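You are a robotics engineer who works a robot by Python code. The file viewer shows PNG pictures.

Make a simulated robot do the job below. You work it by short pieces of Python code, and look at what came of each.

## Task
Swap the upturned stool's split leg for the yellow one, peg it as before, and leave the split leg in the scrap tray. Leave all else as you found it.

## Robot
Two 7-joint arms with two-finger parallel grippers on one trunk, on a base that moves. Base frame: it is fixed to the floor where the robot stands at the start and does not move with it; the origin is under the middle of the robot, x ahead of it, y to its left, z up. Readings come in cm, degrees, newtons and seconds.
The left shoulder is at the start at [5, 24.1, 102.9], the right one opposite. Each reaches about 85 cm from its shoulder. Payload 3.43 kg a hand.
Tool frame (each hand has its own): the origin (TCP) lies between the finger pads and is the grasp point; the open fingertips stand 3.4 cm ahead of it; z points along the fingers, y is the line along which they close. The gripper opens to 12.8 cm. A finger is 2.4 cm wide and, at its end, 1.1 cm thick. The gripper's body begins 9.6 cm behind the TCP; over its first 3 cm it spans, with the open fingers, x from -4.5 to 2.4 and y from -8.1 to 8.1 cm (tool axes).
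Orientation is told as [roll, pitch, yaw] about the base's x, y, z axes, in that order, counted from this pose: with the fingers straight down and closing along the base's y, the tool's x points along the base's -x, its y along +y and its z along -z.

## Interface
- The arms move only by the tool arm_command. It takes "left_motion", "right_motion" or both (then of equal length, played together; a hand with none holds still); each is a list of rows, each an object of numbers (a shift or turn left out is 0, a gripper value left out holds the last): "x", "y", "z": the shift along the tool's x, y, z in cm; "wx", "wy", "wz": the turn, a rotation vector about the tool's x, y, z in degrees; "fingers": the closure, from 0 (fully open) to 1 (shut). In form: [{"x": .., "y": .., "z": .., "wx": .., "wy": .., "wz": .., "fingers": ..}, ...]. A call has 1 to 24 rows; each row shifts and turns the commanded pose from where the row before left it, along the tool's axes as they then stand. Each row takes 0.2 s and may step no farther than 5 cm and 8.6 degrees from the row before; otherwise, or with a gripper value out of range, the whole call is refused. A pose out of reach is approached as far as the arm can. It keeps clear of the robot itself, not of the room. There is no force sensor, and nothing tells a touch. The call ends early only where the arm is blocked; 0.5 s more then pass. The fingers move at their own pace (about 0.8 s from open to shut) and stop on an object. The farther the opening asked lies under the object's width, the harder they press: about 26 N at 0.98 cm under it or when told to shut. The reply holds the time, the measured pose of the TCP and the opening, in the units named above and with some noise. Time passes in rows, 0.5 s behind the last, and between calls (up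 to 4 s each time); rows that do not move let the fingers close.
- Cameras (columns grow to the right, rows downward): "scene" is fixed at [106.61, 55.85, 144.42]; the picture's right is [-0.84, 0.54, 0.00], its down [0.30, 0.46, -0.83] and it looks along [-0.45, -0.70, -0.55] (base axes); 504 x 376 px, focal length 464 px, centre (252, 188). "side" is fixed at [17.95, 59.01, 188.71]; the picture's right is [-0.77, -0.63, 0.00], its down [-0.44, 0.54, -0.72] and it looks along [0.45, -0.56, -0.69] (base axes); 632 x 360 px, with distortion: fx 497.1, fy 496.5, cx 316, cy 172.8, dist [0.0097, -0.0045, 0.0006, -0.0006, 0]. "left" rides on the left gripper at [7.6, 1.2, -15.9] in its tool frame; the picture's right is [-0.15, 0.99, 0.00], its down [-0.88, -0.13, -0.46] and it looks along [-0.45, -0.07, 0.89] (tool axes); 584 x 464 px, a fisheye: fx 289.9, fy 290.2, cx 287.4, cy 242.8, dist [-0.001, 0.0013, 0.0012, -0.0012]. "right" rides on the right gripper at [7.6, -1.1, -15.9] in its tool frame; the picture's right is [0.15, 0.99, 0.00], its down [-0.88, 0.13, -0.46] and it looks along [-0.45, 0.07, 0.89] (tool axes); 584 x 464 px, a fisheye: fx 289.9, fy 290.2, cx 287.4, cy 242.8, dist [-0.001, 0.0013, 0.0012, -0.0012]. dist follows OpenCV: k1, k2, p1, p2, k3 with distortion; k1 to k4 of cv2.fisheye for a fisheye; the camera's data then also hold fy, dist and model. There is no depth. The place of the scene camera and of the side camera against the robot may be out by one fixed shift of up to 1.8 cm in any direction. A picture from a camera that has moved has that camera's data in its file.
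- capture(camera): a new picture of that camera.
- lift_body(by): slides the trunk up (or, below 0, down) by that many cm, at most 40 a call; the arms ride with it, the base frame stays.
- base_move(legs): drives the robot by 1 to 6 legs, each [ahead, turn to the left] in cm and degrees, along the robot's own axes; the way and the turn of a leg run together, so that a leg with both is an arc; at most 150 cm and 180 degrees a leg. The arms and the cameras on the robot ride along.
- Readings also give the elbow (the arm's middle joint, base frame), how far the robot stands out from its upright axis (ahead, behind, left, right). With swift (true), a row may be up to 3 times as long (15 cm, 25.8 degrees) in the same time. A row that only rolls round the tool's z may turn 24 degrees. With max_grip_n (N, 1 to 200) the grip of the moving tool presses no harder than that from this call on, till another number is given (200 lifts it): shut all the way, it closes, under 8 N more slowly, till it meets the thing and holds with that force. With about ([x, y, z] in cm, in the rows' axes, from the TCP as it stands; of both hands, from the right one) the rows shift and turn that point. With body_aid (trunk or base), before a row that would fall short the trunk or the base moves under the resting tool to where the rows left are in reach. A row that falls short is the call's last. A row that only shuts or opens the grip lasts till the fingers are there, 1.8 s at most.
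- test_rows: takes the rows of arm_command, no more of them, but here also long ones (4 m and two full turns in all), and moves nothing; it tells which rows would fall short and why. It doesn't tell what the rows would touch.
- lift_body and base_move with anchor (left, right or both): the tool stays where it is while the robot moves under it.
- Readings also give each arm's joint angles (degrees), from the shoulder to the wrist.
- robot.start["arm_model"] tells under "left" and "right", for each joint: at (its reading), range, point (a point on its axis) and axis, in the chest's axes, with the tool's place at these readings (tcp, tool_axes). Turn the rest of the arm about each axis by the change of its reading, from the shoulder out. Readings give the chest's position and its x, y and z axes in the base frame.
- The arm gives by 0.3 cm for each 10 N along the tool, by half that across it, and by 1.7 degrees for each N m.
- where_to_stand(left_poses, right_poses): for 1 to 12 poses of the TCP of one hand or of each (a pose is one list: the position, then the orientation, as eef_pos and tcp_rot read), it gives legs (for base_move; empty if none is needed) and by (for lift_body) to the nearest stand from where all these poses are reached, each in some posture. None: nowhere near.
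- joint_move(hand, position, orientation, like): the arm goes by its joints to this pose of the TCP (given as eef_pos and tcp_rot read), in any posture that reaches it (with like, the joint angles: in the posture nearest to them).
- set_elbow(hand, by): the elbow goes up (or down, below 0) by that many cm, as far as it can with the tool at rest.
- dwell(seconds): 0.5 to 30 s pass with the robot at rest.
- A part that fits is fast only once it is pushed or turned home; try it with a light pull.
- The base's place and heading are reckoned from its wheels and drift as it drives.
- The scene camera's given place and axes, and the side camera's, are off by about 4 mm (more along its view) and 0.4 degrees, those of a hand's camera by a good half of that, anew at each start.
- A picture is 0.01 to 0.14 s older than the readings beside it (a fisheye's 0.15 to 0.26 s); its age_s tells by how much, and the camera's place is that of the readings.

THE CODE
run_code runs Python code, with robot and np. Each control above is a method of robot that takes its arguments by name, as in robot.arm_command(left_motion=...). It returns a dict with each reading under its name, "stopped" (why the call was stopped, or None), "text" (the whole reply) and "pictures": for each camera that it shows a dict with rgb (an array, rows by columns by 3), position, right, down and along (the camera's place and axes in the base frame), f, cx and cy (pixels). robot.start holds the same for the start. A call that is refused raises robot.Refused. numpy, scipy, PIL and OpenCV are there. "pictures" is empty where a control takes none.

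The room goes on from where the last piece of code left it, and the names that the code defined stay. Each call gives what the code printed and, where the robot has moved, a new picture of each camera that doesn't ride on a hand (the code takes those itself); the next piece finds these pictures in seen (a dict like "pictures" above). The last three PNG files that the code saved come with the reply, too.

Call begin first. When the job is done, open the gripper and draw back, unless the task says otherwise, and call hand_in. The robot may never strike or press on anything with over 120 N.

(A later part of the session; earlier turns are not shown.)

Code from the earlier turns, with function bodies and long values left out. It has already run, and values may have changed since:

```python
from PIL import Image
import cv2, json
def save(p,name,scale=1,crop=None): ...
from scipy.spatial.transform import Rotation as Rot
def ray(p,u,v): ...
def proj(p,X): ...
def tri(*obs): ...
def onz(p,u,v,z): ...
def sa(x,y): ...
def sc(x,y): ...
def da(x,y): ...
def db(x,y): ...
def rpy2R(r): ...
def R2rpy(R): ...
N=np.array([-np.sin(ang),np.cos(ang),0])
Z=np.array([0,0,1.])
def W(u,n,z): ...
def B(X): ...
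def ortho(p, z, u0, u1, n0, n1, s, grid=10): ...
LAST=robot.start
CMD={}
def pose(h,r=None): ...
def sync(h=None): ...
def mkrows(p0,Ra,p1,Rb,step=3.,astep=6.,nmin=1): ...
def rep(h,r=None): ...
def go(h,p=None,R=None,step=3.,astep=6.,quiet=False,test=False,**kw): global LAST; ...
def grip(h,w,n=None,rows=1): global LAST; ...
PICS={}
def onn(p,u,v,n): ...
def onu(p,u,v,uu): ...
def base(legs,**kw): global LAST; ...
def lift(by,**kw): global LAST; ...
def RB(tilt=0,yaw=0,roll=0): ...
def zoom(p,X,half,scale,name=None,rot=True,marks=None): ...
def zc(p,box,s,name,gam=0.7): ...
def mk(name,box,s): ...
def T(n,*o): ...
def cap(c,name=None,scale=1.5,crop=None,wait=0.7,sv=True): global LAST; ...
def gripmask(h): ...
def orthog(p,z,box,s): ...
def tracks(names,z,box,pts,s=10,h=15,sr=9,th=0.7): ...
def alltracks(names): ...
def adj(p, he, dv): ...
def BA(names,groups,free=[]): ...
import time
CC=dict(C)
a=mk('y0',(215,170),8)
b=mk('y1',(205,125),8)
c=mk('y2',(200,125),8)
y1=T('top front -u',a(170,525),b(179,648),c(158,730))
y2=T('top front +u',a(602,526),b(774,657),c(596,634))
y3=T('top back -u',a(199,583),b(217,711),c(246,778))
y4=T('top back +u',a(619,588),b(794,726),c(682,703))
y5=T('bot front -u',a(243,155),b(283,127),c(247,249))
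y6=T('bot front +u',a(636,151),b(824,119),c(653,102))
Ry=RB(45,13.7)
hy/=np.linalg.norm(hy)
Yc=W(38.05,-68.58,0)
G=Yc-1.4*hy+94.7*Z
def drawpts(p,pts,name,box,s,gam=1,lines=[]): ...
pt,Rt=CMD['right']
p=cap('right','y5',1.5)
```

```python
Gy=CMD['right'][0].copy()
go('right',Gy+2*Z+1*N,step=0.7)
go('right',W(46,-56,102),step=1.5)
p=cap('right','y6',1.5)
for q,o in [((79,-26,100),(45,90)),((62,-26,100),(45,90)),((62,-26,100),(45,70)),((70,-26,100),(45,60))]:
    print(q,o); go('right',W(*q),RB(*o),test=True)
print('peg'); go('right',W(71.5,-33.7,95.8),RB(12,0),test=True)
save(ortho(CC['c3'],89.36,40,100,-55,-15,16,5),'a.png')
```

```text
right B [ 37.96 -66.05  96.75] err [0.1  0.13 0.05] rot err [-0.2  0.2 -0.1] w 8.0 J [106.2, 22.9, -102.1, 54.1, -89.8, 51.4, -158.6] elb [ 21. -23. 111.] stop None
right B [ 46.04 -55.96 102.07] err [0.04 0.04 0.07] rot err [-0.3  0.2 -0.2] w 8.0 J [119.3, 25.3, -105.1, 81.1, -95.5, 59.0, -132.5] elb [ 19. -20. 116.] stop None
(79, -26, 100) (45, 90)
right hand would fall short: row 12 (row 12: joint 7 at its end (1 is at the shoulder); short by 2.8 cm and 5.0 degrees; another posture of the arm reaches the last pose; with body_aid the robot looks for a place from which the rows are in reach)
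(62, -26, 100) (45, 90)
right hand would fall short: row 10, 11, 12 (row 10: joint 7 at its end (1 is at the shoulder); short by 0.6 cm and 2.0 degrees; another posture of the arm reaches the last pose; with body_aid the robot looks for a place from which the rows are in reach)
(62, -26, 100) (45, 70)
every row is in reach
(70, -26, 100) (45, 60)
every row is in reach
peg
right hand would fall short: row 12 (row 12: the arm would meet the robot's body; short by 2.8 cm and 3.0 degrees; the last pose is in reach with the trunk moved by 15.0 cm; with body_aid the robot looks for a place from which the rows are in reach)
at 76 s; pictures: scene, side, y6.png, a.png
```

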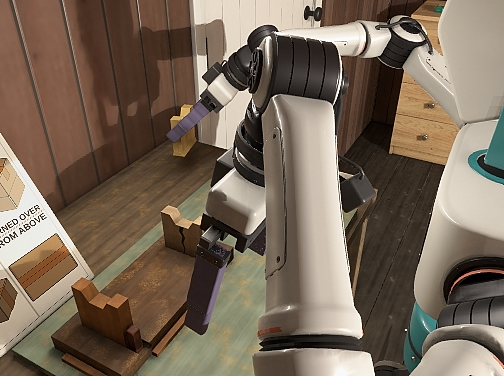

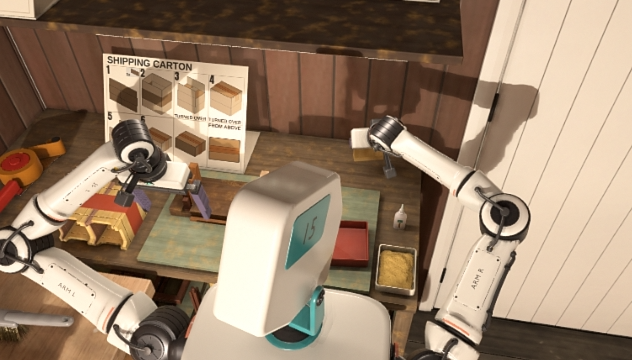

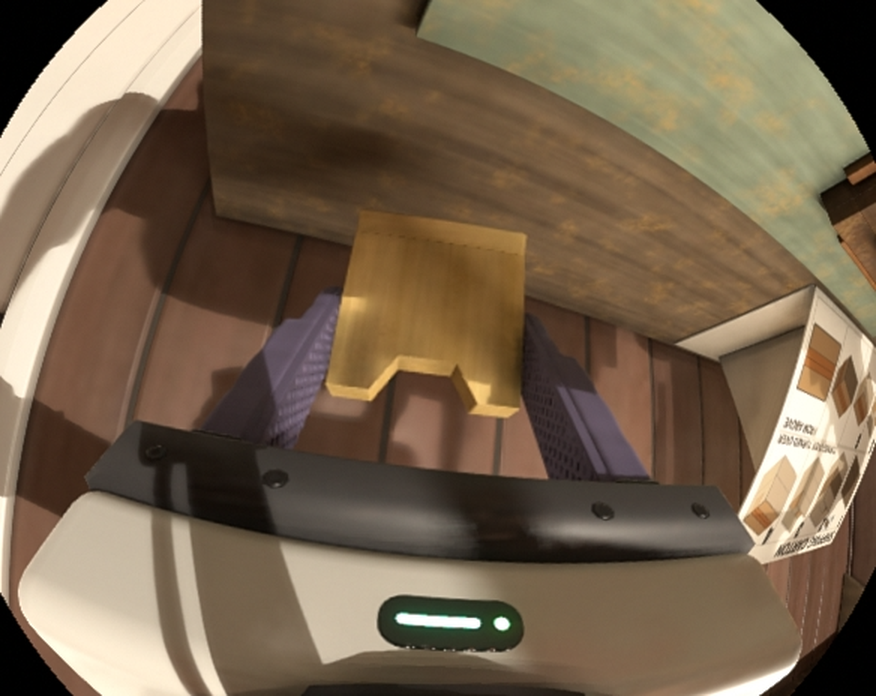

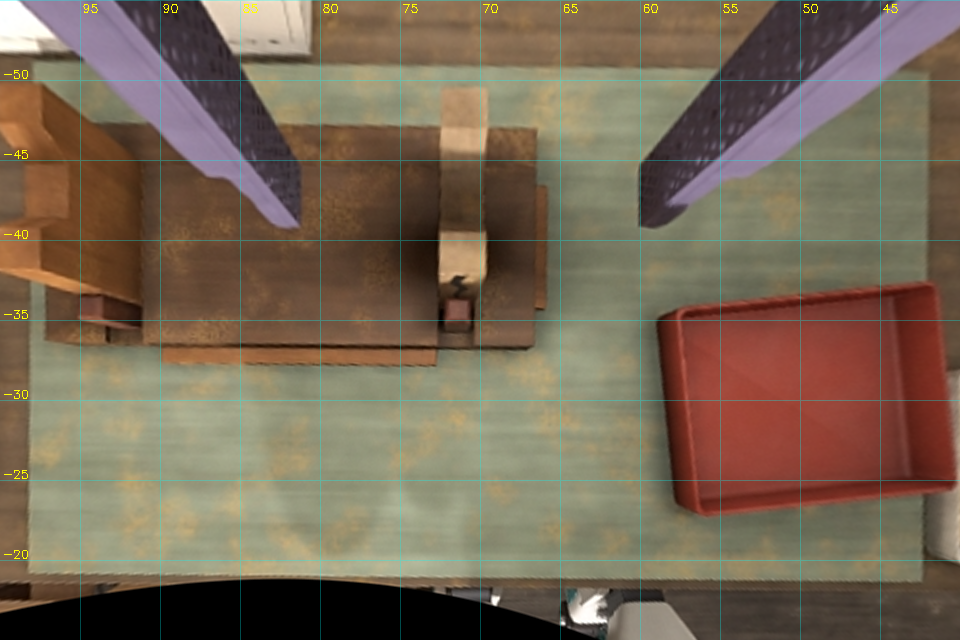

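```python
go('right',W(48,-50,107),step=2)
go('right',W(45,-32,107),RB(45,25),step=2,astep=4)
base([[0,18]])
rep('left');rep('right')
for q,o in [((79,-26,97),(45,90)),((62,-26,97),(45,90)),((79,-26,97),(45,80)),((62,-26,97),(45,75))]:
    print(q,o); go('right',W(*q),RB(*o),test=True)
print('peg'); go('right',W(71.5,-33.7,95.8),RB(12,0),test=True)
print('leg'); go('left',W(71.5,-40,96.5),RB(0,0),test=True); go('left',W(52,-30,102),RB(0,0),test=True)
```

```text
right B [ 48.02 -50.04 107.1 ] err [ 0.02 -0.04  0.1 ] rot err [-0.1  0.3 -0.2] w 8.0 J [127.2, 26.2, -102.8, 89.6, -92.1, 65.7, -126.3] elb [ 19. -18. 120.] stop None
right B [ 45.05 -31.76 107.17] err [0.05 0.24 0.17] rot err [-0.1 -0.   0.3] w 8.0 J [138.3, 48.3, -95.4, 126.3, -83.3, 69.8, -121.3] elb [  9. -10. 119.] stop None
base [42.72, 36.0, -42.4] B [54.89 10.39  0.  ] hd -71.8 None [47.2, 28.0, 58.4, 52.0] chest [ 54.96  10.11 102.85]
left B [ 94.58 -10.56 107.92] err [0. 0. 0.] rot err [0. 0. 0.] w 12.82 J [141.7, 68.1, -88.6, 115.9, -59.9, 114.6, -125.4] elb [109.  14. 113.] stop None
right B [ 58.7  -32.94 107.09] err [0. 0. 0.] rot err [0. 0. 0.] w 8.0 J [138.2, 48.3, -95.4, 126.2, -83.4, 69.9, -121.4] elb [ 18. -23. 119.] stop None
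(79, -26, 97) (45, 90)
every row is in reach
(62, -26, 97) (45, 90)
every row is in reach
(79, -26, 97) (45, 80)
every row is in reach
(62, -26, 97) (45, 75)
every row is in reach
peg
every row is in reach
leg
every row is in reach
left hand would fall short: row 11, 12 (row 11: the arm would meet the other arm; short by 1.7 cm and 1.0 degrees; no clear posture reaches the last pose from here; it does with the tool turned by [-7.0, 13.0, 0.0] degrees about the base axes; with body_aid the robot looks for a place from which the rows are in reach)
at 81 s; pictures: scene, side
```

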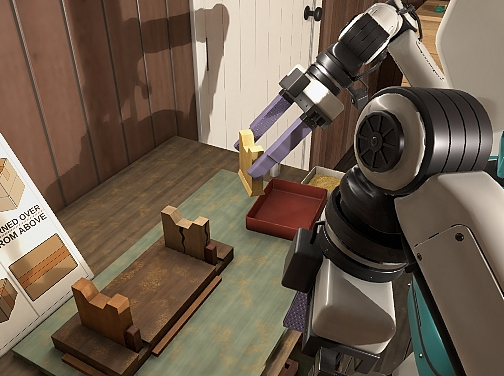

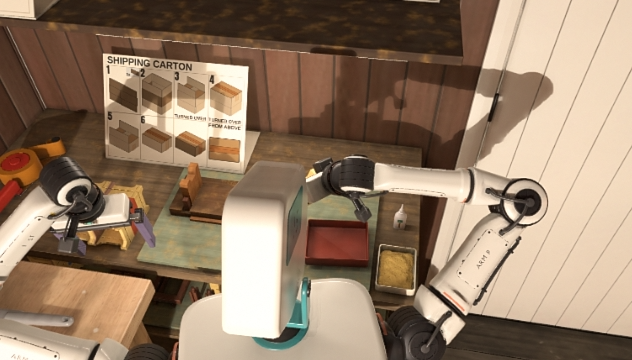

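```python
go('right',W(61.5,-26,105),RB(45,90),step=2,astep=4)
go('right',W(61.5,-26,97.5),step=1.5)
p=cap('right','y7',1.5)
go('left',W(84,-22,108),RB(20,-30),test=True)
```

```text
right B [ 61.5  -25.96 104.99] err [-0.    0.04 -0.01] rot err [-0.  -0.2 -0.1] w 8.0 J [105.4, 52.6, -67.1, 123.9, -66.6, 67.7, -172.3] elb [ 17. -28. 109.] stop None
right B [ 61.39 -26.1   97.34] err [-0.11 -0.1  -0.16] rot err [-0.  -0.3 -0.1] w 8.0 J [96.0, 56.6, -71.5, 131.9, -76.9, 60.0, -172.4] elb [ 16. -28. 105.] stop None
every row is in reach
at 86 s; pictures: scene, side, y7.png
```

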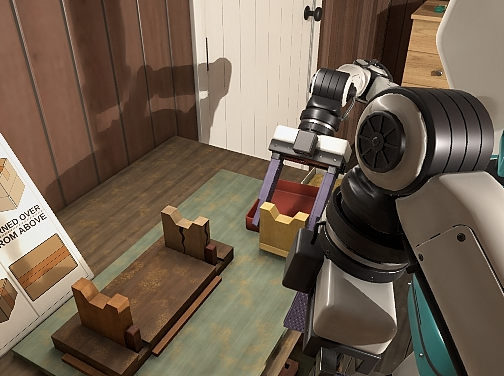

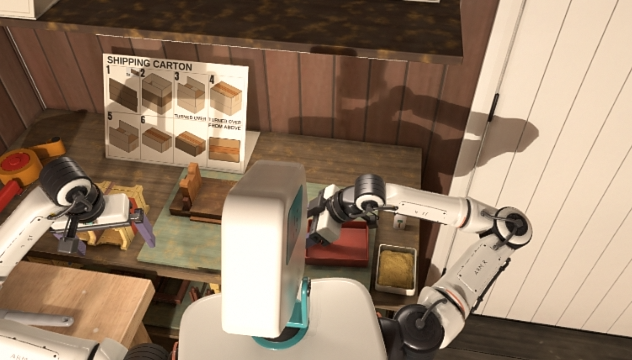

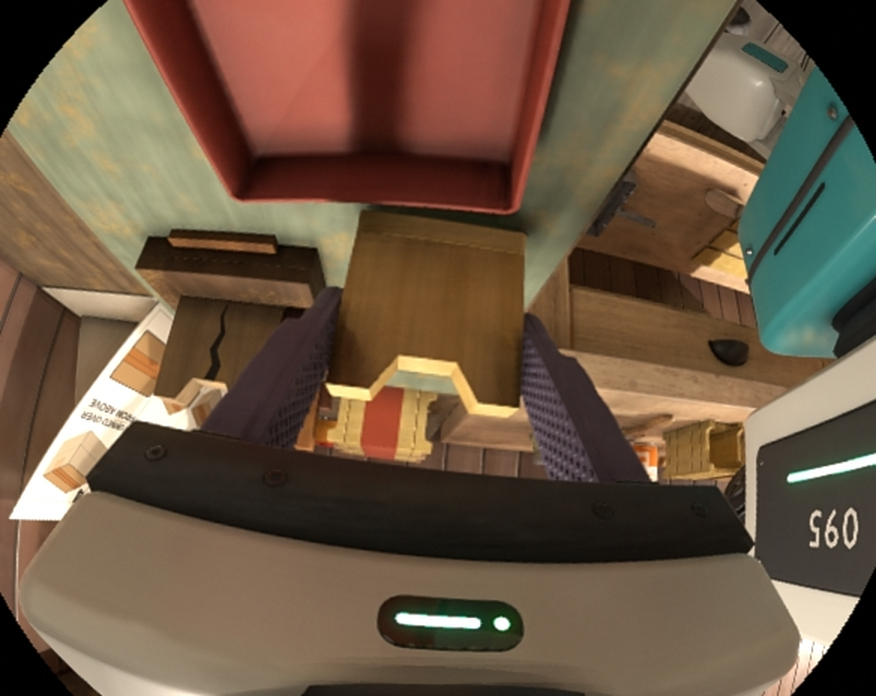

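```python
def avgpose(h,n=3):
    global LAST
    ps=[];rs=[]
    for i in range(n):
        LAST=robot.dwell(seconds=0.5); p,R=pose(h); ps.append(p); rs.append(Rot.from_matrix(R@CMD[h][1].T).as_rotvec(degrees=True))
    p=np.mean(ps,0)
    print(h,'avg',B(p),'err',B(p-CMD[h][0]),'rot',B(np.mean(rs,0)),'w',LAST[h+'_grip_width'])
    return p
for z in (96.9,96.6,96.4,96.2):
    go('right',W(61.8,-26,z),quiet=True); avgpose('right',2)
p=cap('right','y8',1.5)
```

```text
right avg [ 61.82 -26.1   96.8 ] err [ 0.02 -0.1  -0.09] rot [-0.  -0.3 -0.2] w 8.0
right avg [ 61.81 -26.1   96.46] err [ 0.01 -0.1  -0.13] rot [ 0.07 -0.3  -0.03] w 8.0
right avg [ 61.84 -26.01  96.36] err [ 0.04 -0.01 -0.03] rot [-0.  -0.4 -0.2] w 8.0
right avg [ 61.77 -26.12  96.2 ] err [-0.03 -0.12 -0.01] rot [ 0.03 -0.25 -0.21] w 8.0
at 93 s; pictures: scene, side, y8.png
```

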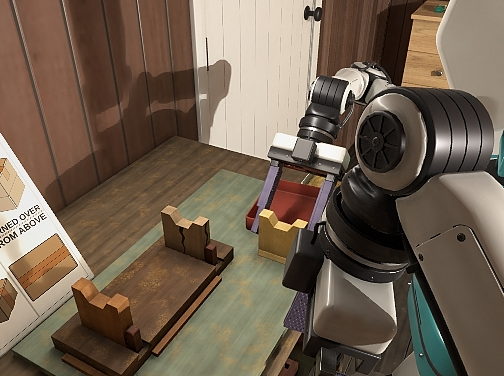

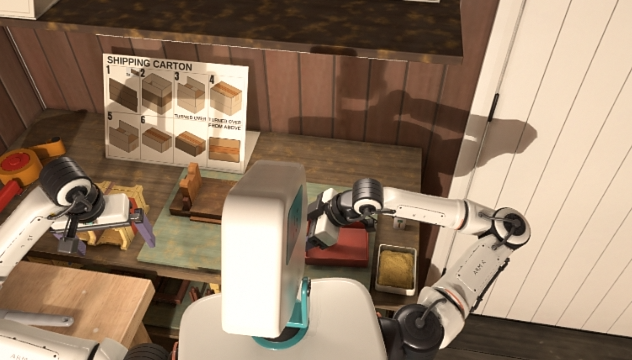

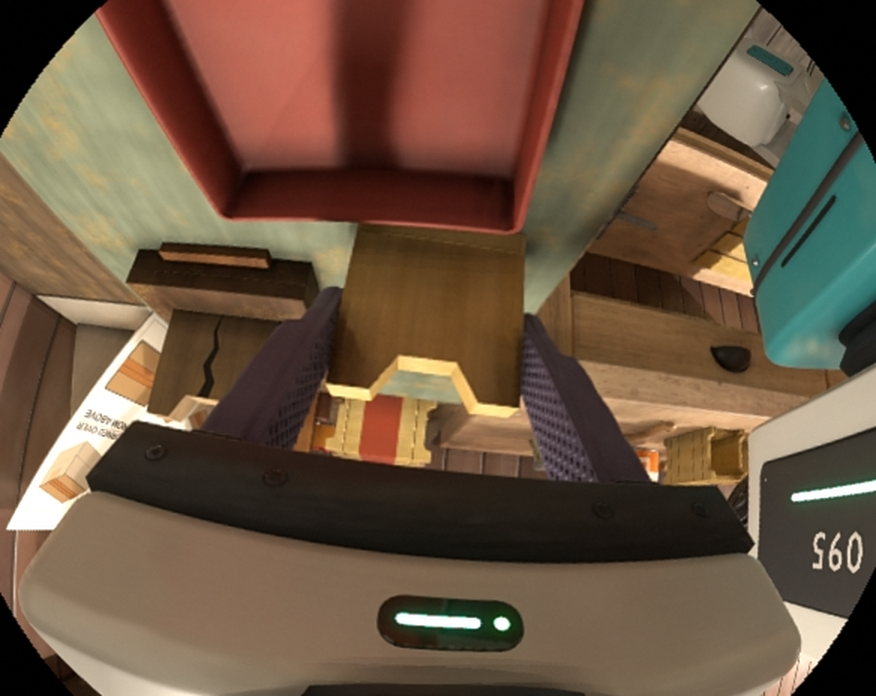

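```python
def shift(pa,pb,box):
    f=lambda p: cv2.GaussianBlur(cv2.cvtColor(p['rgb'],cv2.COLOR_RGB2GRAY).astype(np.float32),(0,0),0.8)
    A=f(pa);Bq=f(pb); t=A[box[1]:box[3],box[0]:box[2]]
    w=np.array([[1,0,box[0]],[0,1,box[1]]],np.float32)
    try: cc,w=cv2.findTransformECC(t,Bq,w,cv2.MOTION_TRANSLATION,(3,100,1e-6),None,1)
    except Exception as e: return None
    return (w[:,2]-box[:2]).round(2)
pa=PICS['y8']
for z in (96.05,95.9):
    go('right',W(61.8,-26,z),quiet=True); avgpose('right',2)
    pb=cap('right'); print(z,'tray',shift(pa,pb,(130,100,200,152)),'leg',shift(pa,pb,(250,225,320,255)))
```

```text
right avg [ 61.77 -26.12  96.18] err [-0.03 -0.12  0.13] rot [-0.18 -0.35 -0.23] w 8.0
96.05 tray [-0.13 -0.1 ] leg [0.02 0.01]
right avg [ 61.76 -26.12  96.18] err [-0.04 -0.12  0.28] rot [-0.21 -0.5  -0.21] w 8.0
95.9 tray [-0.2   0.06] leg [0.02 0.01]
at 97 s; pictures: scene, side
```

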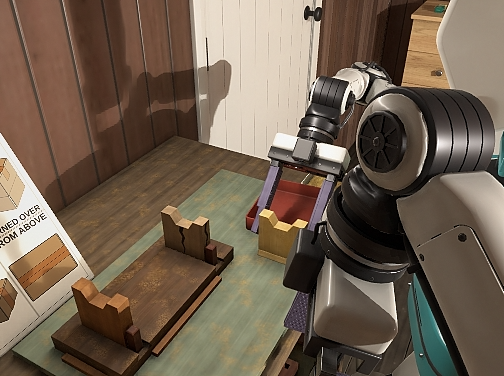

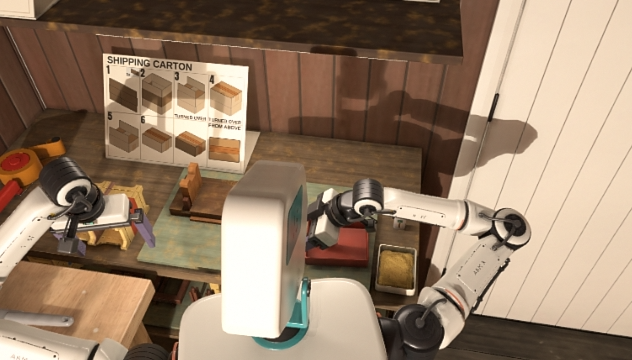

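```python
go('right',W(61.8,-26,96.2),quiet=True)
grip('right',10.6,rows=3)
go('right',W(56,-26,104),step=1.5)
p=cap('right','y9',1.5)
go('right',W(60,-30,107),RB(25,45),step=2,astep=5)
grip('right',12.8,rows=2)
p=cap('right','d0',2)
```

```text
right B [ 61.76 -26.11  96.17] err [-0.04 -0.11 -0.03] rot err [-0.4  0.1 -0.2] w 10.59 J [94.7, 56.0, -72.6, 132.6, -79.7, 59.2, -171.6] elb [ 16. -28. 105.] stop None
right B [ 56.09 -25.97 103.84] err [ 0.09  0.03 -0.16] rot err [-0.4  0.1 -0.2] w 10.59 J [79.4, 53.8, -35.3, 128.6, -69.8, 84.5, -172.3] elb [ 17. -28. 101.] stop None
right B [ 60.04 -30.1  106.96] err [ 0.04 -0.1  -0.04] rot err [-0.1  0.1  0.2] w 10.59 J [114.4, 32.3, -66.4, 110.2, -77.6, 101.8, -123.9] elb [ 27. -30. 115.] stop None
right B [ 60.03 -30.09 106.96] err [ 0.03 -0.09 -0.04] rot err [-0.1  0.1  0.2] w 12.79 J [114.3, 32.3, -66.3, 110.2, -77.6, 101.8, -123.9] elb [ 27. -30. 115.] stop None
at 106 s; pictures: scene, side, y9.png, d0.png
```

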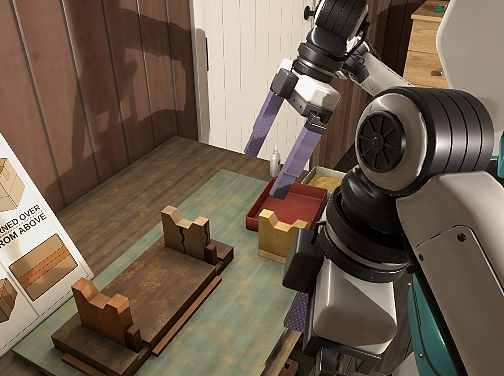

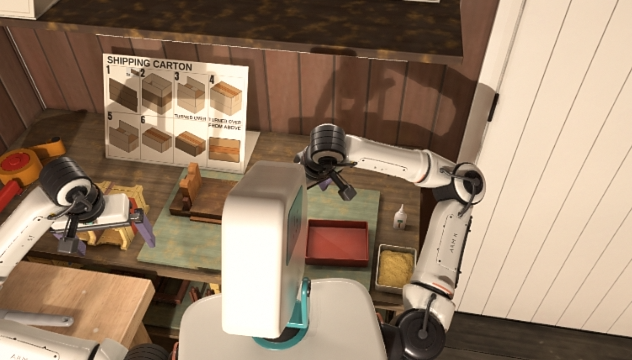

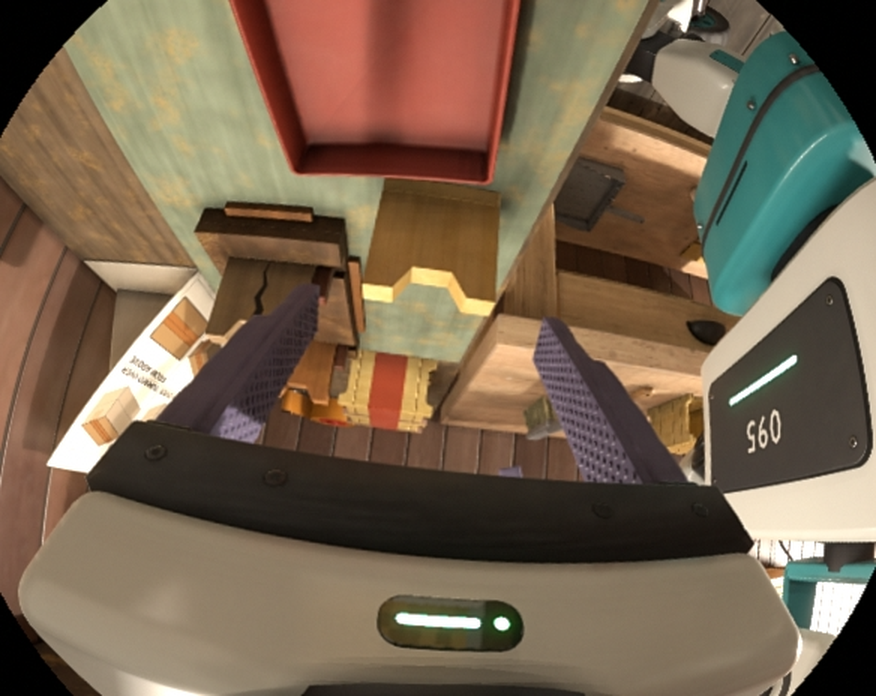

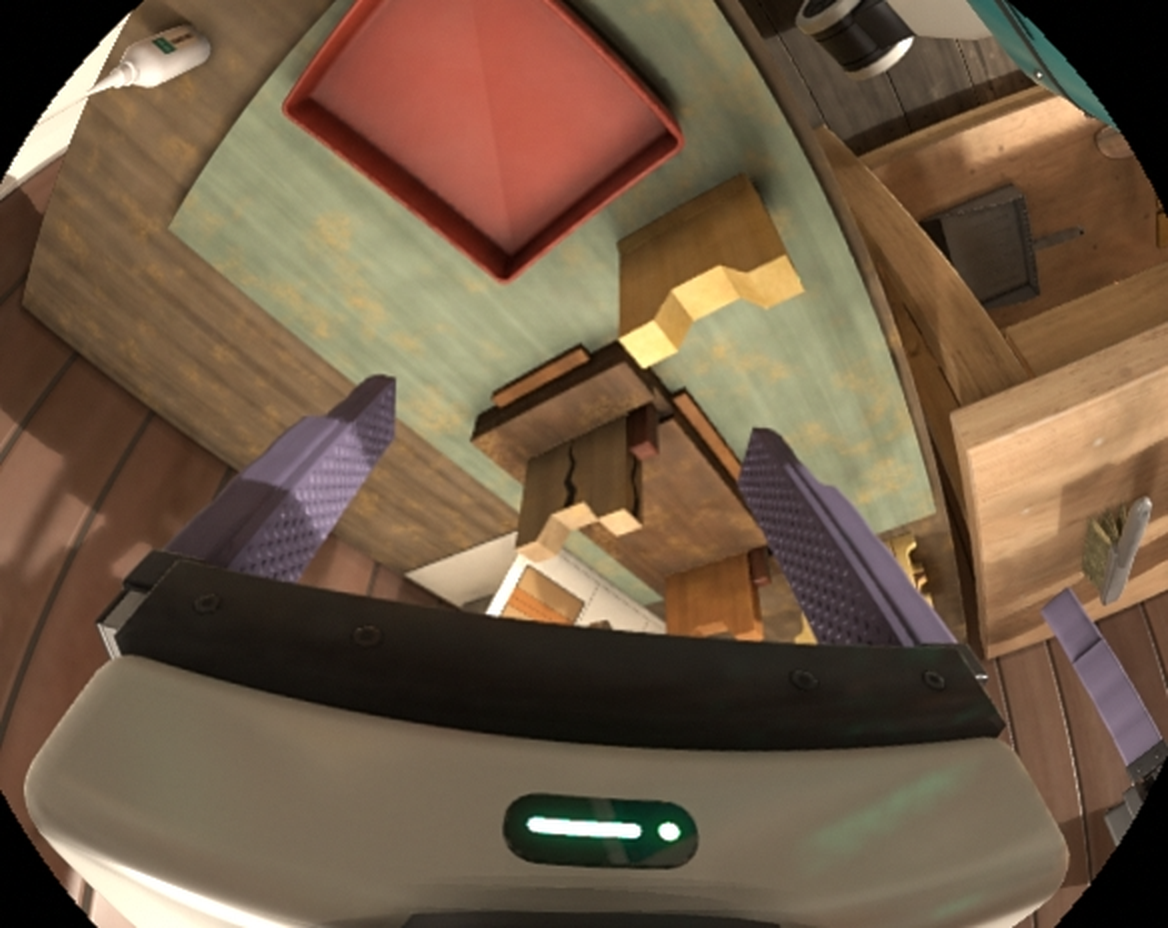

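```python
views=[((68,-35,106),(10,45,0)),((68,-37,105),(25,22,0)),((71.5,-37,105),(25,0,0)),((71.5,-40,99),(30,0,0)),((71.5,-38,105),(0,0,0)),((70,-33,106),(10,-30,0)),((63,-27,105),(15,0,0))]
for i,(q,o) in enumerate(views):
    if not go('right',W(*q),RB(*o)): break
    p=cap('right','d%d'%(i+1),1.5,sv=i in(3,4,6))
go('right',W(42,-26,108),RB(15,10))
```

```text
right B [ 68.14 -35.21 105.97] err [ 0.14 -0.21 -0.03] rot err [0.4 0.1 0.2] w 12.79 J [118.2, 12.2, -80.6, 74.2, -72.7, 103.8, -140.0] elb [ 38. -29. 117.] stop None
right B [ 67.88 -37.23 104.89] err [-0.12 -0.23 -0.11] rot err [ 0.1  0.1 -0.1] w 12.79 J [120.7, 16.4, -85.0, 88.8, -84.2, 95.3, -110.3] elb [ 35. -29. 119.] stop None
right B [ 71.45 -37.14 104.89] err [-0.05 -0.14 -0.11] rot err [-0.1  0.1 -0.2] w 12.79 J [122.7, 2.8, -89.1, 73.8, -84.3, 101.1, -92.1] elb [ 42. -27. 120.] stop None
right B [ 71.52 -40.2   98.86] err [ 0.02 -0.2  -0.14] rot err [-0.1  0.2 -0.1] w 12.79 J [118.5, 4.8, -95.8, 81.2, -91.6, 93.1, -87.6] elb [ 42. -28. 117.] stop None
right B [ 71.44 -38.18 104.93] err [-0.06 -0.18 -0.07] rot err [ 0.2 -0.1  0.3] w 12.79 J [117.5, -3.7, -86.0, 43.3, -71.6, 110.9, -110.5] elb [ 46. -27. 117.] stop None
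right B [ 70.21 -33.11 106.06] err [ 0.21 -0.11  0.06] rot err [-0.4  0.   0. ] w 12.79 J [128.0, -0.2, -95.8, 63.7, -63.1, 105.4, -68.2] elb [ 43. -25. 122.] stop None
right B [ 63.05 -27.18 104.92] err [ 0.05 -0.18 -0.08] rot err [-0.3  0.1 -0.1] w 12.79 J [131.5, 17.2, -88.7, 98.3, -63.7, 99.9, -79.6] elb [ 34. -26. 123.] stop None
right B [ 42.17 -26.2  107.88] err [ 0.17 -0.2  -0.12] rot err [-0.2  0.1  0.4] w 12.79 J [143.3, 56.3, -87.9, 120.3, -54.0, 109.3, -102.4] elb [ 14. -20. 118.] stop None
at 122 s; pictures: scene, side, d4.png, d5.png, d7.png
```

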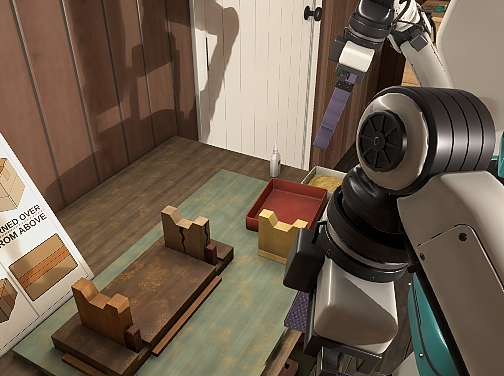

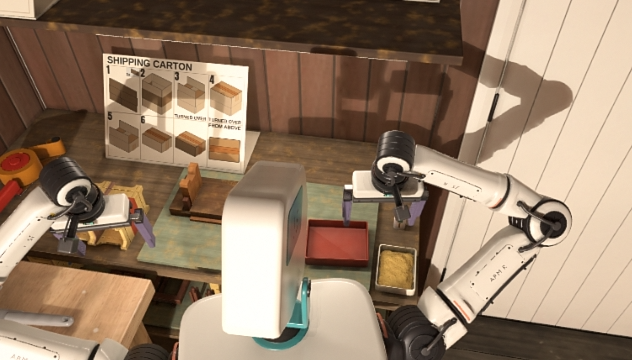

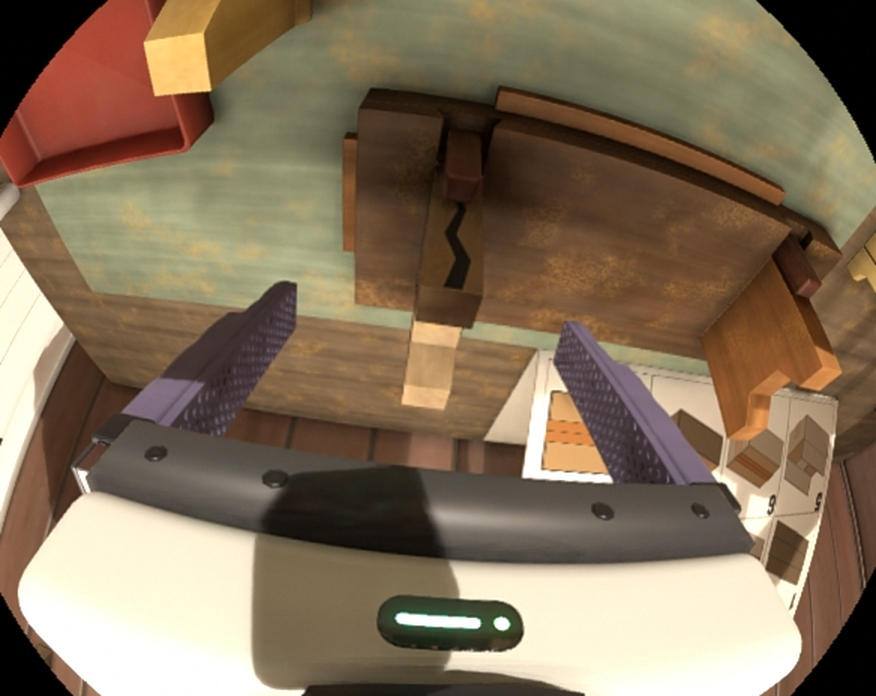

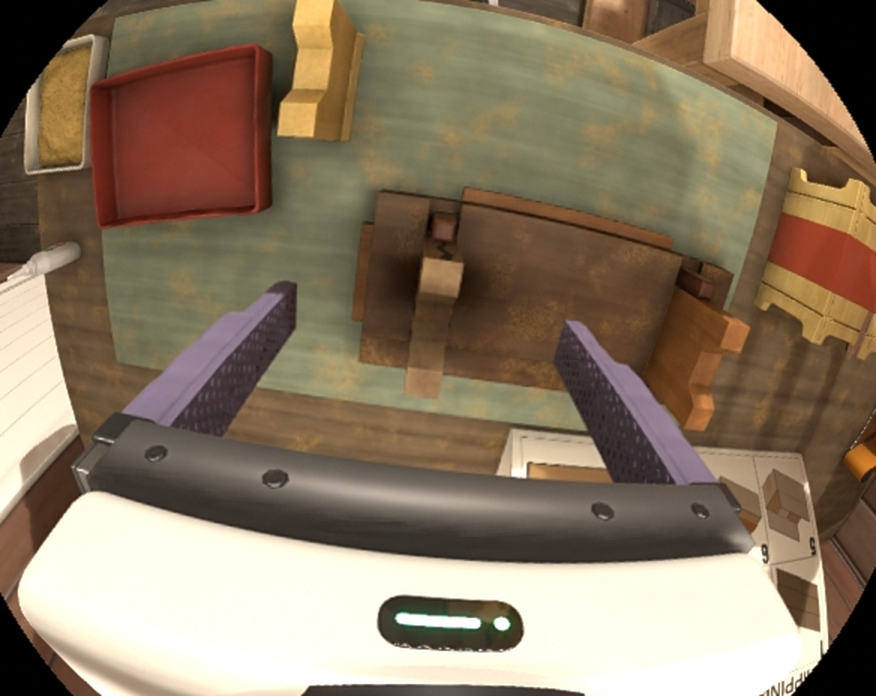

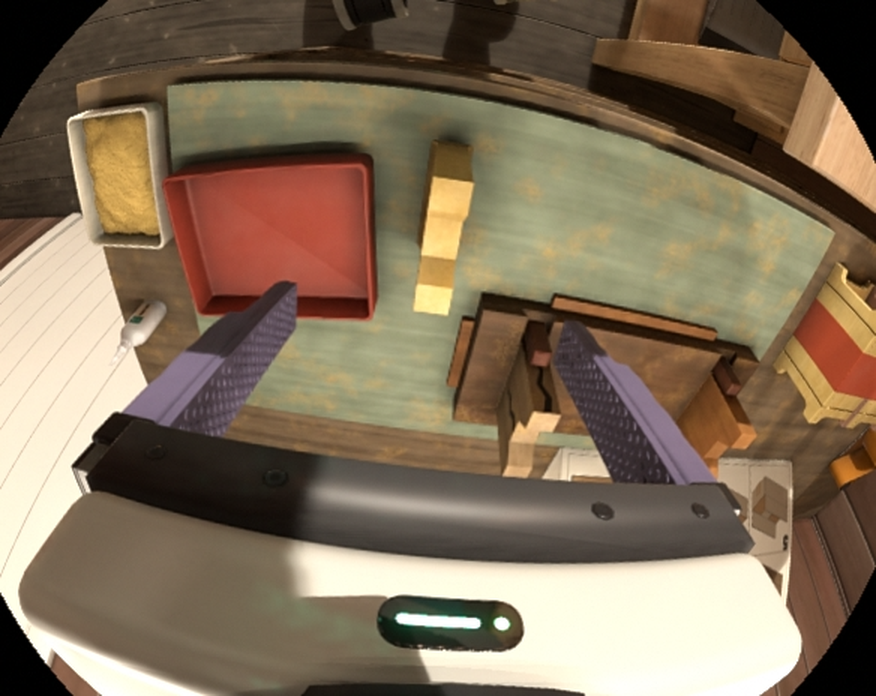

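```python
go('left',W(82,-26,108),RB(15,0))
views=[((75,-35,106),(20,-25,0)),((71.5,-37,105),(0,0,0)),((68,-37,105),(25,25,0)),((71.5,-40,99),(30,0,0)),((71.5,-34,103),(12,0,0))]
for i,(q,o) in enumerate(views):
    if not go('left',W(*q),RB(*o)): break
    p=cap('left','e%d'%i,1.5,sv=i in(4,))
```

```text
left B [ 81.93 -26.01 108.03] err [-0.07 -0.01  0.03] rot err [ 0.2 -0.2 -0. ] w 12.82 J [131.1, 37.0, -89.9, 97.2, -64.1, 99.1, -134.5] elb [102.  -0. 120.] stop None
left B [ 74.95 -34.91 106.03] err [-0.05  0.09  0.03] rot err [ 0.2 -0.3 -0.2] w 12.82 J [121.6, 24.5, -87.3, 84.1, -69.1, 89.2, -159.9] elb [ 98.  -7. 118.] stop None
left B [ 71.44 -36.96 105.03] err [-0.06  0.04  0.03] rot err [ 0.1 -0.1 -0.1] w 12.82 J [121.5, 0.9, -93.7, 51.1, -62.9, 107.0, -145.2] elb [ 87. -13. 119.] stop None
left B [ 68.02 -36.93 105.09] err [0.02 0.07 0.09] rot err [-0.2 -0.   0.2] w 12.82 J [131.7, 4.1, -99.1, 78.7, -73.0, 88.6, -101.2] elb [ 87.  -9. 123.] stop None
left B [ 71.57 -39.98  99.08] err [0.07 0.02 0.08] rot err [-0.2 -0.2  0. ] w 12.82 J [122.4, 17.9, -100.0, 92.6, -84.4, 72.2, -122.5] elb [ 95.  -9. 118.] stop None
left B [ 71.51 -34.03 103.08] err [ 0.01 -0.03  0.08] rot err [-0.2 -0.1  0. ] w 12.82 J [125.6, 14.7, -95.3, 81.8, -65.7, 90.8, -131.0] elb [ 93.  -9. 120.] stop None
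at 135 s; pictures: scene, side, e4.png
```

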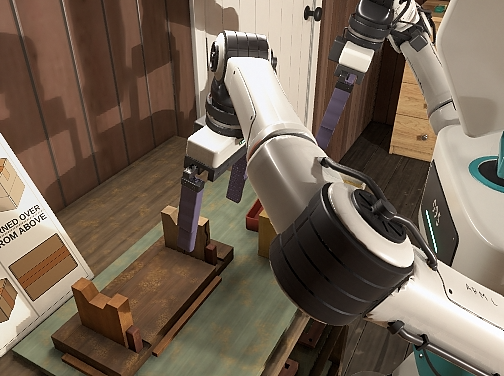

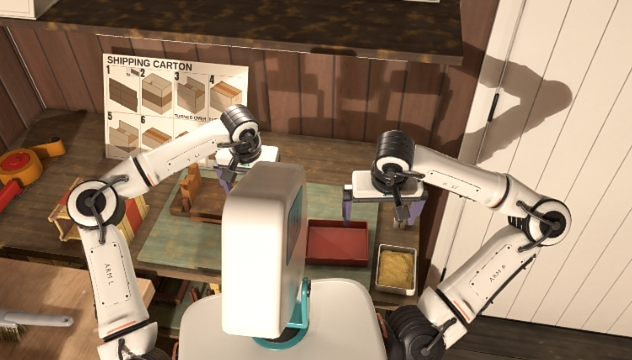

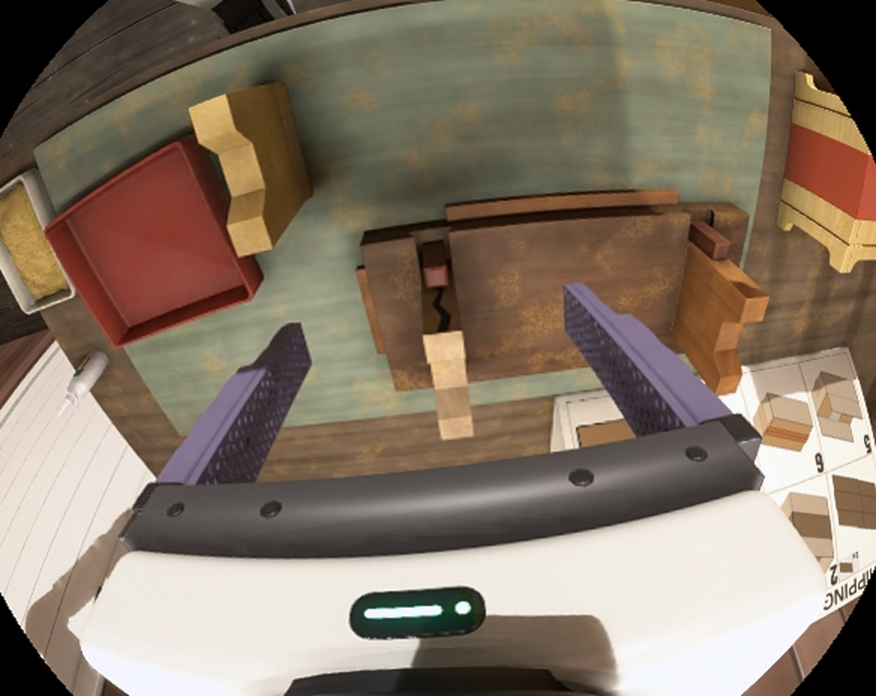

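```python
import scipy.sparse as sp, scipy.sparse.linalg as spl
def basefix(p,b):
    R=Rot.from_euler('z',b[2],degrees=True).as_matrix(); c=W(71.5,-37,0); q=dict(p)
    q['position']=R@(p['position']-c)+c+[b[0],b[1],0]
    for k in('right','down','along'): q[k]=R@p[k]
    return q
def BA2(names,groups,old=(),it=10):
    nv=len(names); pts=[(gi,t) for gi,g in enumerate(groups) for t in g]
    ob=[(j,i,uv) for j,k in enumerate(names) for i,(gi,t) in enumerate(pts) for kk,uv in t[1] if kk==k]
    oj=np.array([o[0] for o in ob]);oi=np.array([o[1] for o in ob]);ouv=np.array([o[2] for o in ob])
    G=np.array([gi for gi,t in pts]); ng=len(groups); o1=15; o2=o1+6*nv; o3=o2+ng
    x=np.concatenate([np.zeros(o2),[g[0][0][2] for g in groups],np.concatenate([t[0] for gi,t in pts])])
    def cams(x):
        C={}
        for j,k in enumerate(names):
            q=adj(PICS[k],x[0:6] if PICS[k]['hand']=='left' else x[6:12],x[o1+6*j:o1+6*j+6])
            C[k]=basefix(q,x[12:15]) if k in old else q
        return C
    def f(x):
        C=cams(x);P=x[o3:].reshape(-1,3);e=np.zeros_like(ouv)
        for j,k in enumerate(names): m=oj==j; e[m]=proj(C[k],P[oi[m]])-ouv[m]
        return e.ravel()
    n=len(x); ri=np.arange(2*len(ob)); pr=np.concatenate([np.tile([.2,.2,.2,.25,.25,.25],2),[2,2,2],np.tile([.07,.07,.07,.15,.15,.15],nv)])
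    Pm=sp.hstack([sp.diags(1/pr),sp.csr_matrix((o2,n-o2))]); k_=np.arange(len(G))
    Pl=sp.csr_matrix((np.r_[np.ones(len(G)),-np.ones(len(G))]/0.02,(np.r_[k_,k_],np.r_[o3+3*k_+2,o2+G])),shape=(len(G),n))
    for t in range(it):
        e=f(x); Rr=[];Cc=[];V=[]; h=1e-4
        def add(idx,col):
            y=x.copy(); y[idx]+=h; Rr.append(ri);Cc.append(col);V.append((f(y)-e)/h)
        for a_ in range(15): add([a_],np.full(len(ri),a_))
        for a_ in range(6): add(o1+6*np.arange(nv)+a_,np.repeat(o1+6*oj+a_,2))
        for a_ in range(3): add(o3+3*k_+a_,np.repeat(o3+3*oi+a_,2))
        J=sp.csr_matrix((np.concatenate(V),(np.concatenate(Rr),np.concatenate(Cc))),shape=(len(ri),n))
        d=np.repeat(np.linalg.norm(e.reshape(-1,2),axis=1),2); sc_=max(0.4,4/2**t); w=1/np.sqrt(1+(d/sc_)**2)/0.3
        A=sp.vstack([sp.diags(w)@J,Pm,Pl]).tocsr(); r=np.concatenate([w*e,Pm@x,Pl@x])
        H=(A.T@A).toarray(); x=x-np.linalg.solve(H,A.T@r)
    sd=np.sqrt(np.diag(np.linalg.inv(H))); d=np.linalg.norm(f(x).reshape(-1,2),axis=1)
    for j,k in enumerate(names): print(k,(oj==j).sum(),'med px',np.median(d[oj==j]).round(2),x[o1+6*j:o1+6*j+6].round(2))
    print('he L',x[:6].round(3),sd[:6].round(2));print('he R',x[6:12].round(3),sd[6:12].round(2));print('base',x[12:15].round(2),'z',x[o2:o3].round(2),sd[o2:o3].round(2))
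    return cams(x),{'left':x[:6],'right':x[6:12]},x[o3:].reshape(-1,3)
names=['e1','d5','c3','e0','e2','e3','e4','d0','d1','d2','d3','d4','d6','d7','c1','c0','c2','c4','c5','c6','c7']
t=time.time();tm,ts=alltracks(names); print(len(tm),len(ts))
C,HE,P=BA2(names,[tm,ts],old=[k for k in names if k[0]=='c']);print(time.time()-t)
CC=dict(C); MAP=P.copy()
```

```text
113 51
e1 94 med px 0.09 [-0.01 -0.09  0.09 -0.01 -0.05 -0.01]
d5 97 med px 0.13 [-0.03  0.07 -0.02  0.03  0.13  0.09]
c3 105 med px 0.12 [-0.03 -0.03  0.11  0.01 -0.    0.02]
e0 96 med px 0.08 [-0.01  0.   -0.1  -0.04 -0.05 -0.04]
e2 106 med px 0.08 [-0.02 -0.08 -0.04  0.03 -0.03  0.03]
e3 74 med px 0.1 [ 0.04  0.05  0.01  0.04 -0.03 -0.07]
e4 86 med px 0.13 [ 0.07 -0.03 -0.1   0.01 -0.07  0.04]
d0 73 med px 0.11 [ 0.01  0.03 -0.01  0.07 -0.08  0.03]
d1 107 med px 0.12 [ 0.04  0.07 -0.02  0.04 -0.03  0.06]
d2 108 med px 0.09 [ 0.07 -0.06 -0.06  0.   -0.07 -0.01]
d3 116 med px 0.1 [-0.02 -0.07  0.06 -0.08 -0.08 -0.1 ]
d4 74 med px 0.12 [ 0.01  0.09  0.05  0.08 -0.02 -0.08]
d6 126 med px 0.13 [-0.09 -0.03  0.02  0.07 -0.    0.04]
d7 80 med px 0.1 [-0.05  0.05 -0.   -0.02  0.09  0.01]
c1 111 med px 0.11 [-0.03  0.05 -0.03  0.05  0.02  0.15]
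c0 87 med px 0.1 [ 0.07  0.04  0.04  0.04 -0.03  0.07]
c2 114 med px 0.11 [ 0.03  0.08 -0.01  0.   -0.04 -0.4 ]
c4 79 med px 0.13 [ 0.06  0.05  0.02 -0.04  0.04  0.07]
c5 89 med px 0.16 [-0.06 -0.06 -0.03 -0.04  0.14  0.03]
c6 125 med px 0.1 [-0.06 -0.1  -0.03 -0.06  0.01  0.03]
c7 104 med px 0.14 [ 0.02 -0.05  0.04 -0.06 -0.01  0.04]
he L [-0.145 -0.015 -0.179 -0.199  0.227  0.104] [0.06 0.07 0.09 0.06 0.09 0.09]
he R [ 0.115  0.067  0.034  0.027 -0.028  0.084] [0.06 0.07 0.09 0.07 0.09 0.09]
base [0.15 0.1  0.11] z [89.42 91.98] [0.1 0.1]
12.238568782806396
at 135 s; pictures: none, as the robot has not moved
```

```python
zc(PICS['c5'],(235,110,325,200),10,'a.png',0.55)
zc(PICS['e2'],(275,90,365,180),10,'b.png',0.55)
zc(PICS['e0'],(195,110,285,200),10,'c.png',0.55)
```

```text
at 135 s; pictures: a.png, b.png, c.png
```

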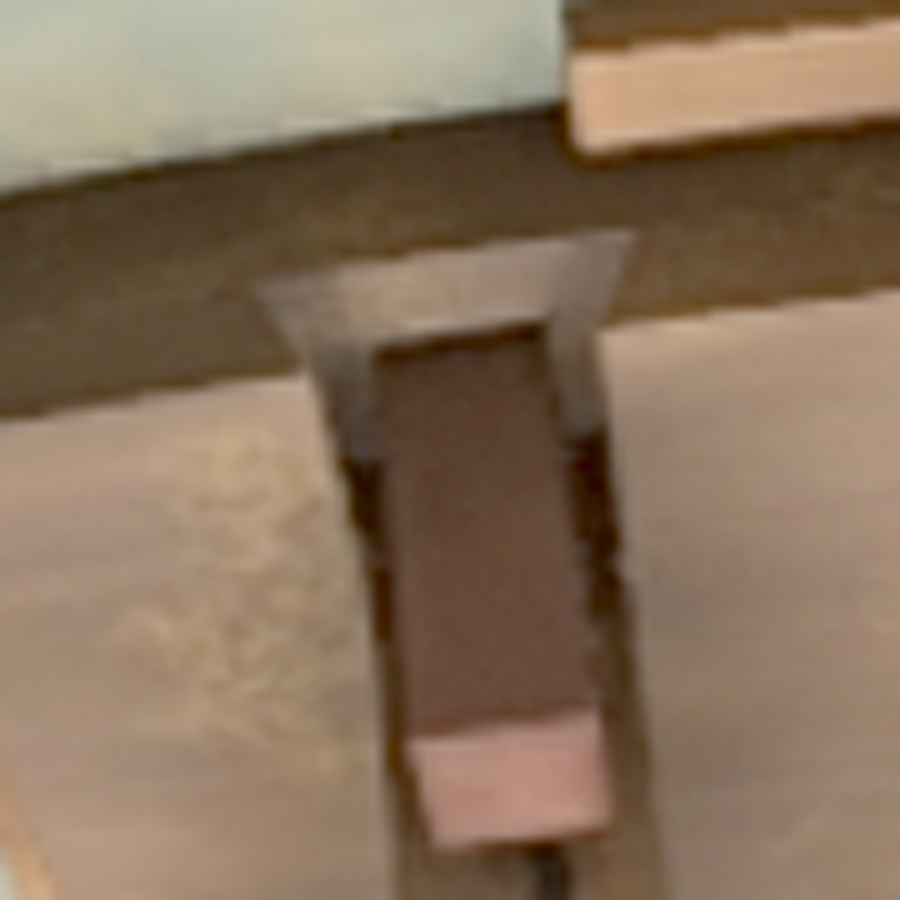

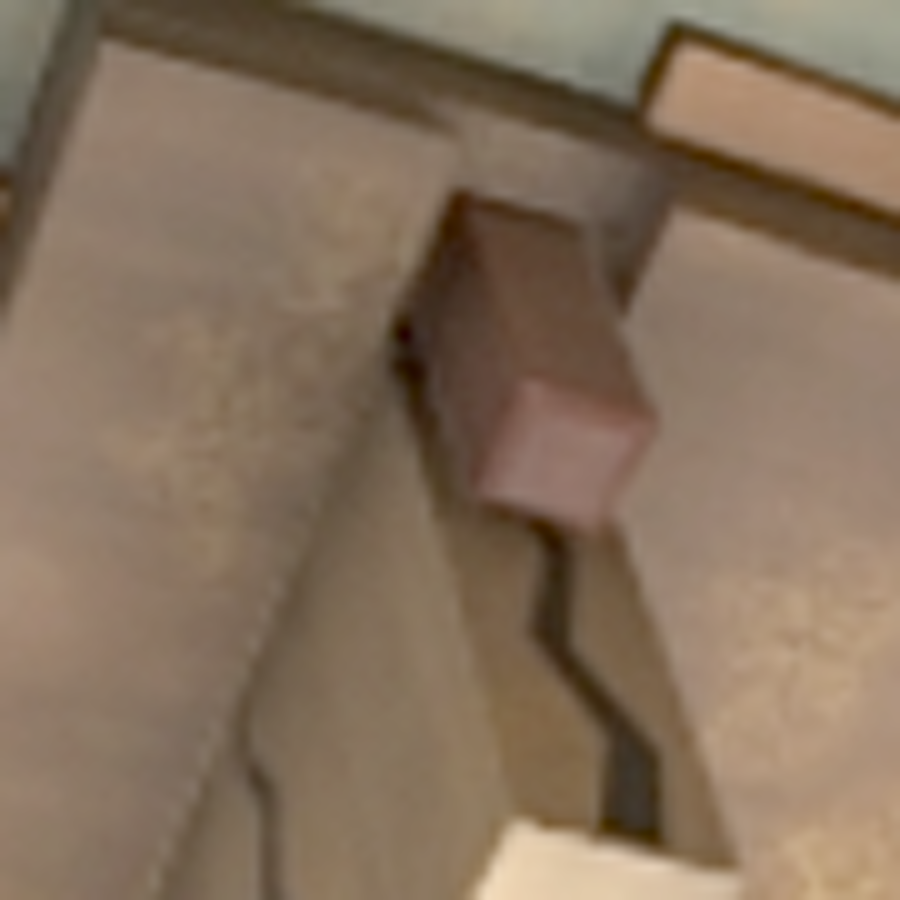

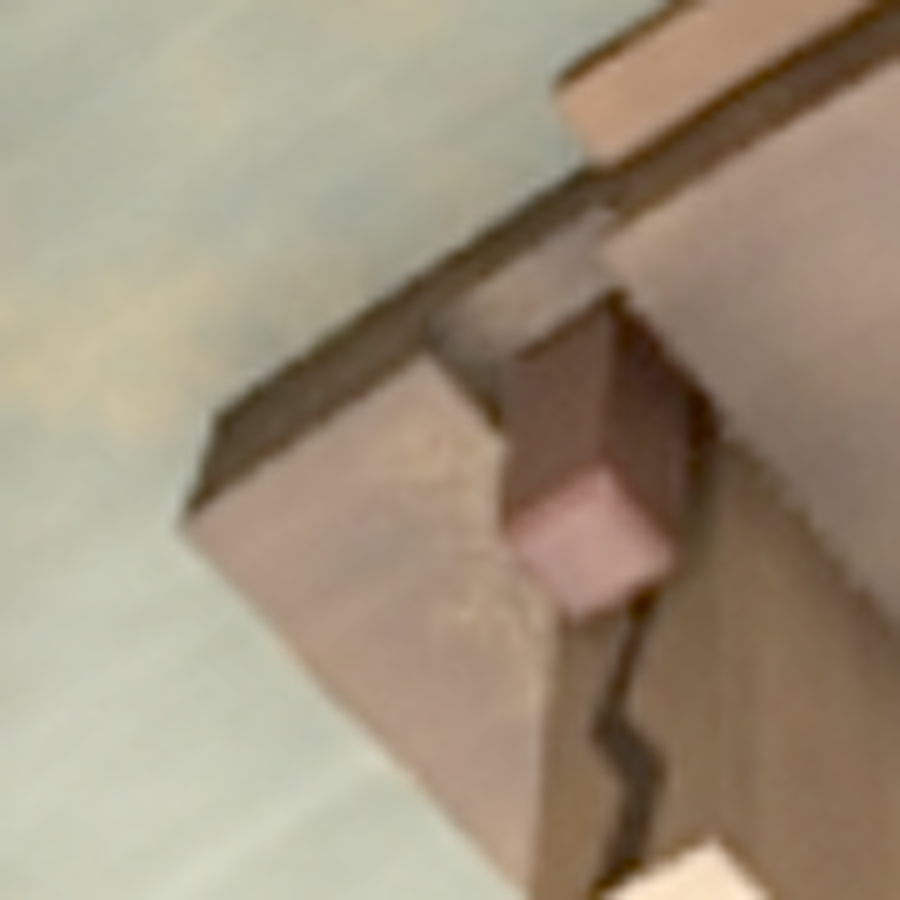

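```python
def mk(name,box,s):
    return lambda x,y:(CC[name],box[0]+(x+.5)/s-.5,box[1]+(y+.5)/s-.5)
a=mk('c5',(235,110),10);b=mk('e2',(275,90),10);c=mk('e0',(195,110),10)
T('lip -u',a(303,375),b(460,138),c(425,354))
T('lip +u',a(598,332),b(676,203),c(603,247))
T('floor -u',a(253,287),b(420,97))
T('floor +u',a(640,229),b(672,167),c(606,202))
T('hole f -u',a(372,350),b(456,186),c(500,362))
T('hole f +u',a(547,320),b(580,220),c(617,286))
T('peg top f-u',a(407,738),b(528,375),c(499,532))
T('peg top f+u',a(599,708),b(660,417),c(604,461))
T('peg top b-u',a(436,852),b(474,494),c(571,622))
T('peg top b+u',a(612,828),b(602,534),c(680,563))
T('seat FR',b(103,38),c(180,524))
T('leg ft -u',b(514,818),)if 0 else None
zc(PICS['e3'],(250,180,330,285),9,'a.png',0.8)
zc(PICS['e2'],(285,160,375,255),9,'b.png',0.8)
zc(PICS['e0'],(225,180,325,280),9,'c.png',0.8)
```

```text
lip -u [ 70.68 -33.25  91.96] [0.04, 0.03, 0.04]
lip +u [ 72.85 -33.29  91.93] [0.05, 0.06, 0.05]
floor -u [ 70.38 -33.27  91.05] [0.04, 0.04]
floor +u [ 73.07 -33.21  91.09] [0.18, 0.08, 0.1]
hole f -u [ 71.05 -34.01  91.2 ] [0.08, 0.01, 0.07]
hole f +u [ 72.43 -34.11  90.99] [0.04, 0.05, 0.01]
peg top f-u [ 71.14 -34.14  94.7 ] [0.04, 0.03, 0.04]
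peg top f+u [ 72.44 -34.15  94.68] [0.01, 0.01, 0.01]
peg top b-u [ 71.13 -35.33  94.87] [0.05, 0.04, 0.04]
peg top b+u [ 72.39 -35.38  94.85] [0.04, 0.05, 0.02]
seat FR [ 67.3  -33.25  91.87] [0.0, 0.0]
at 135 s; pictures: a.png, b.png, c.png
```

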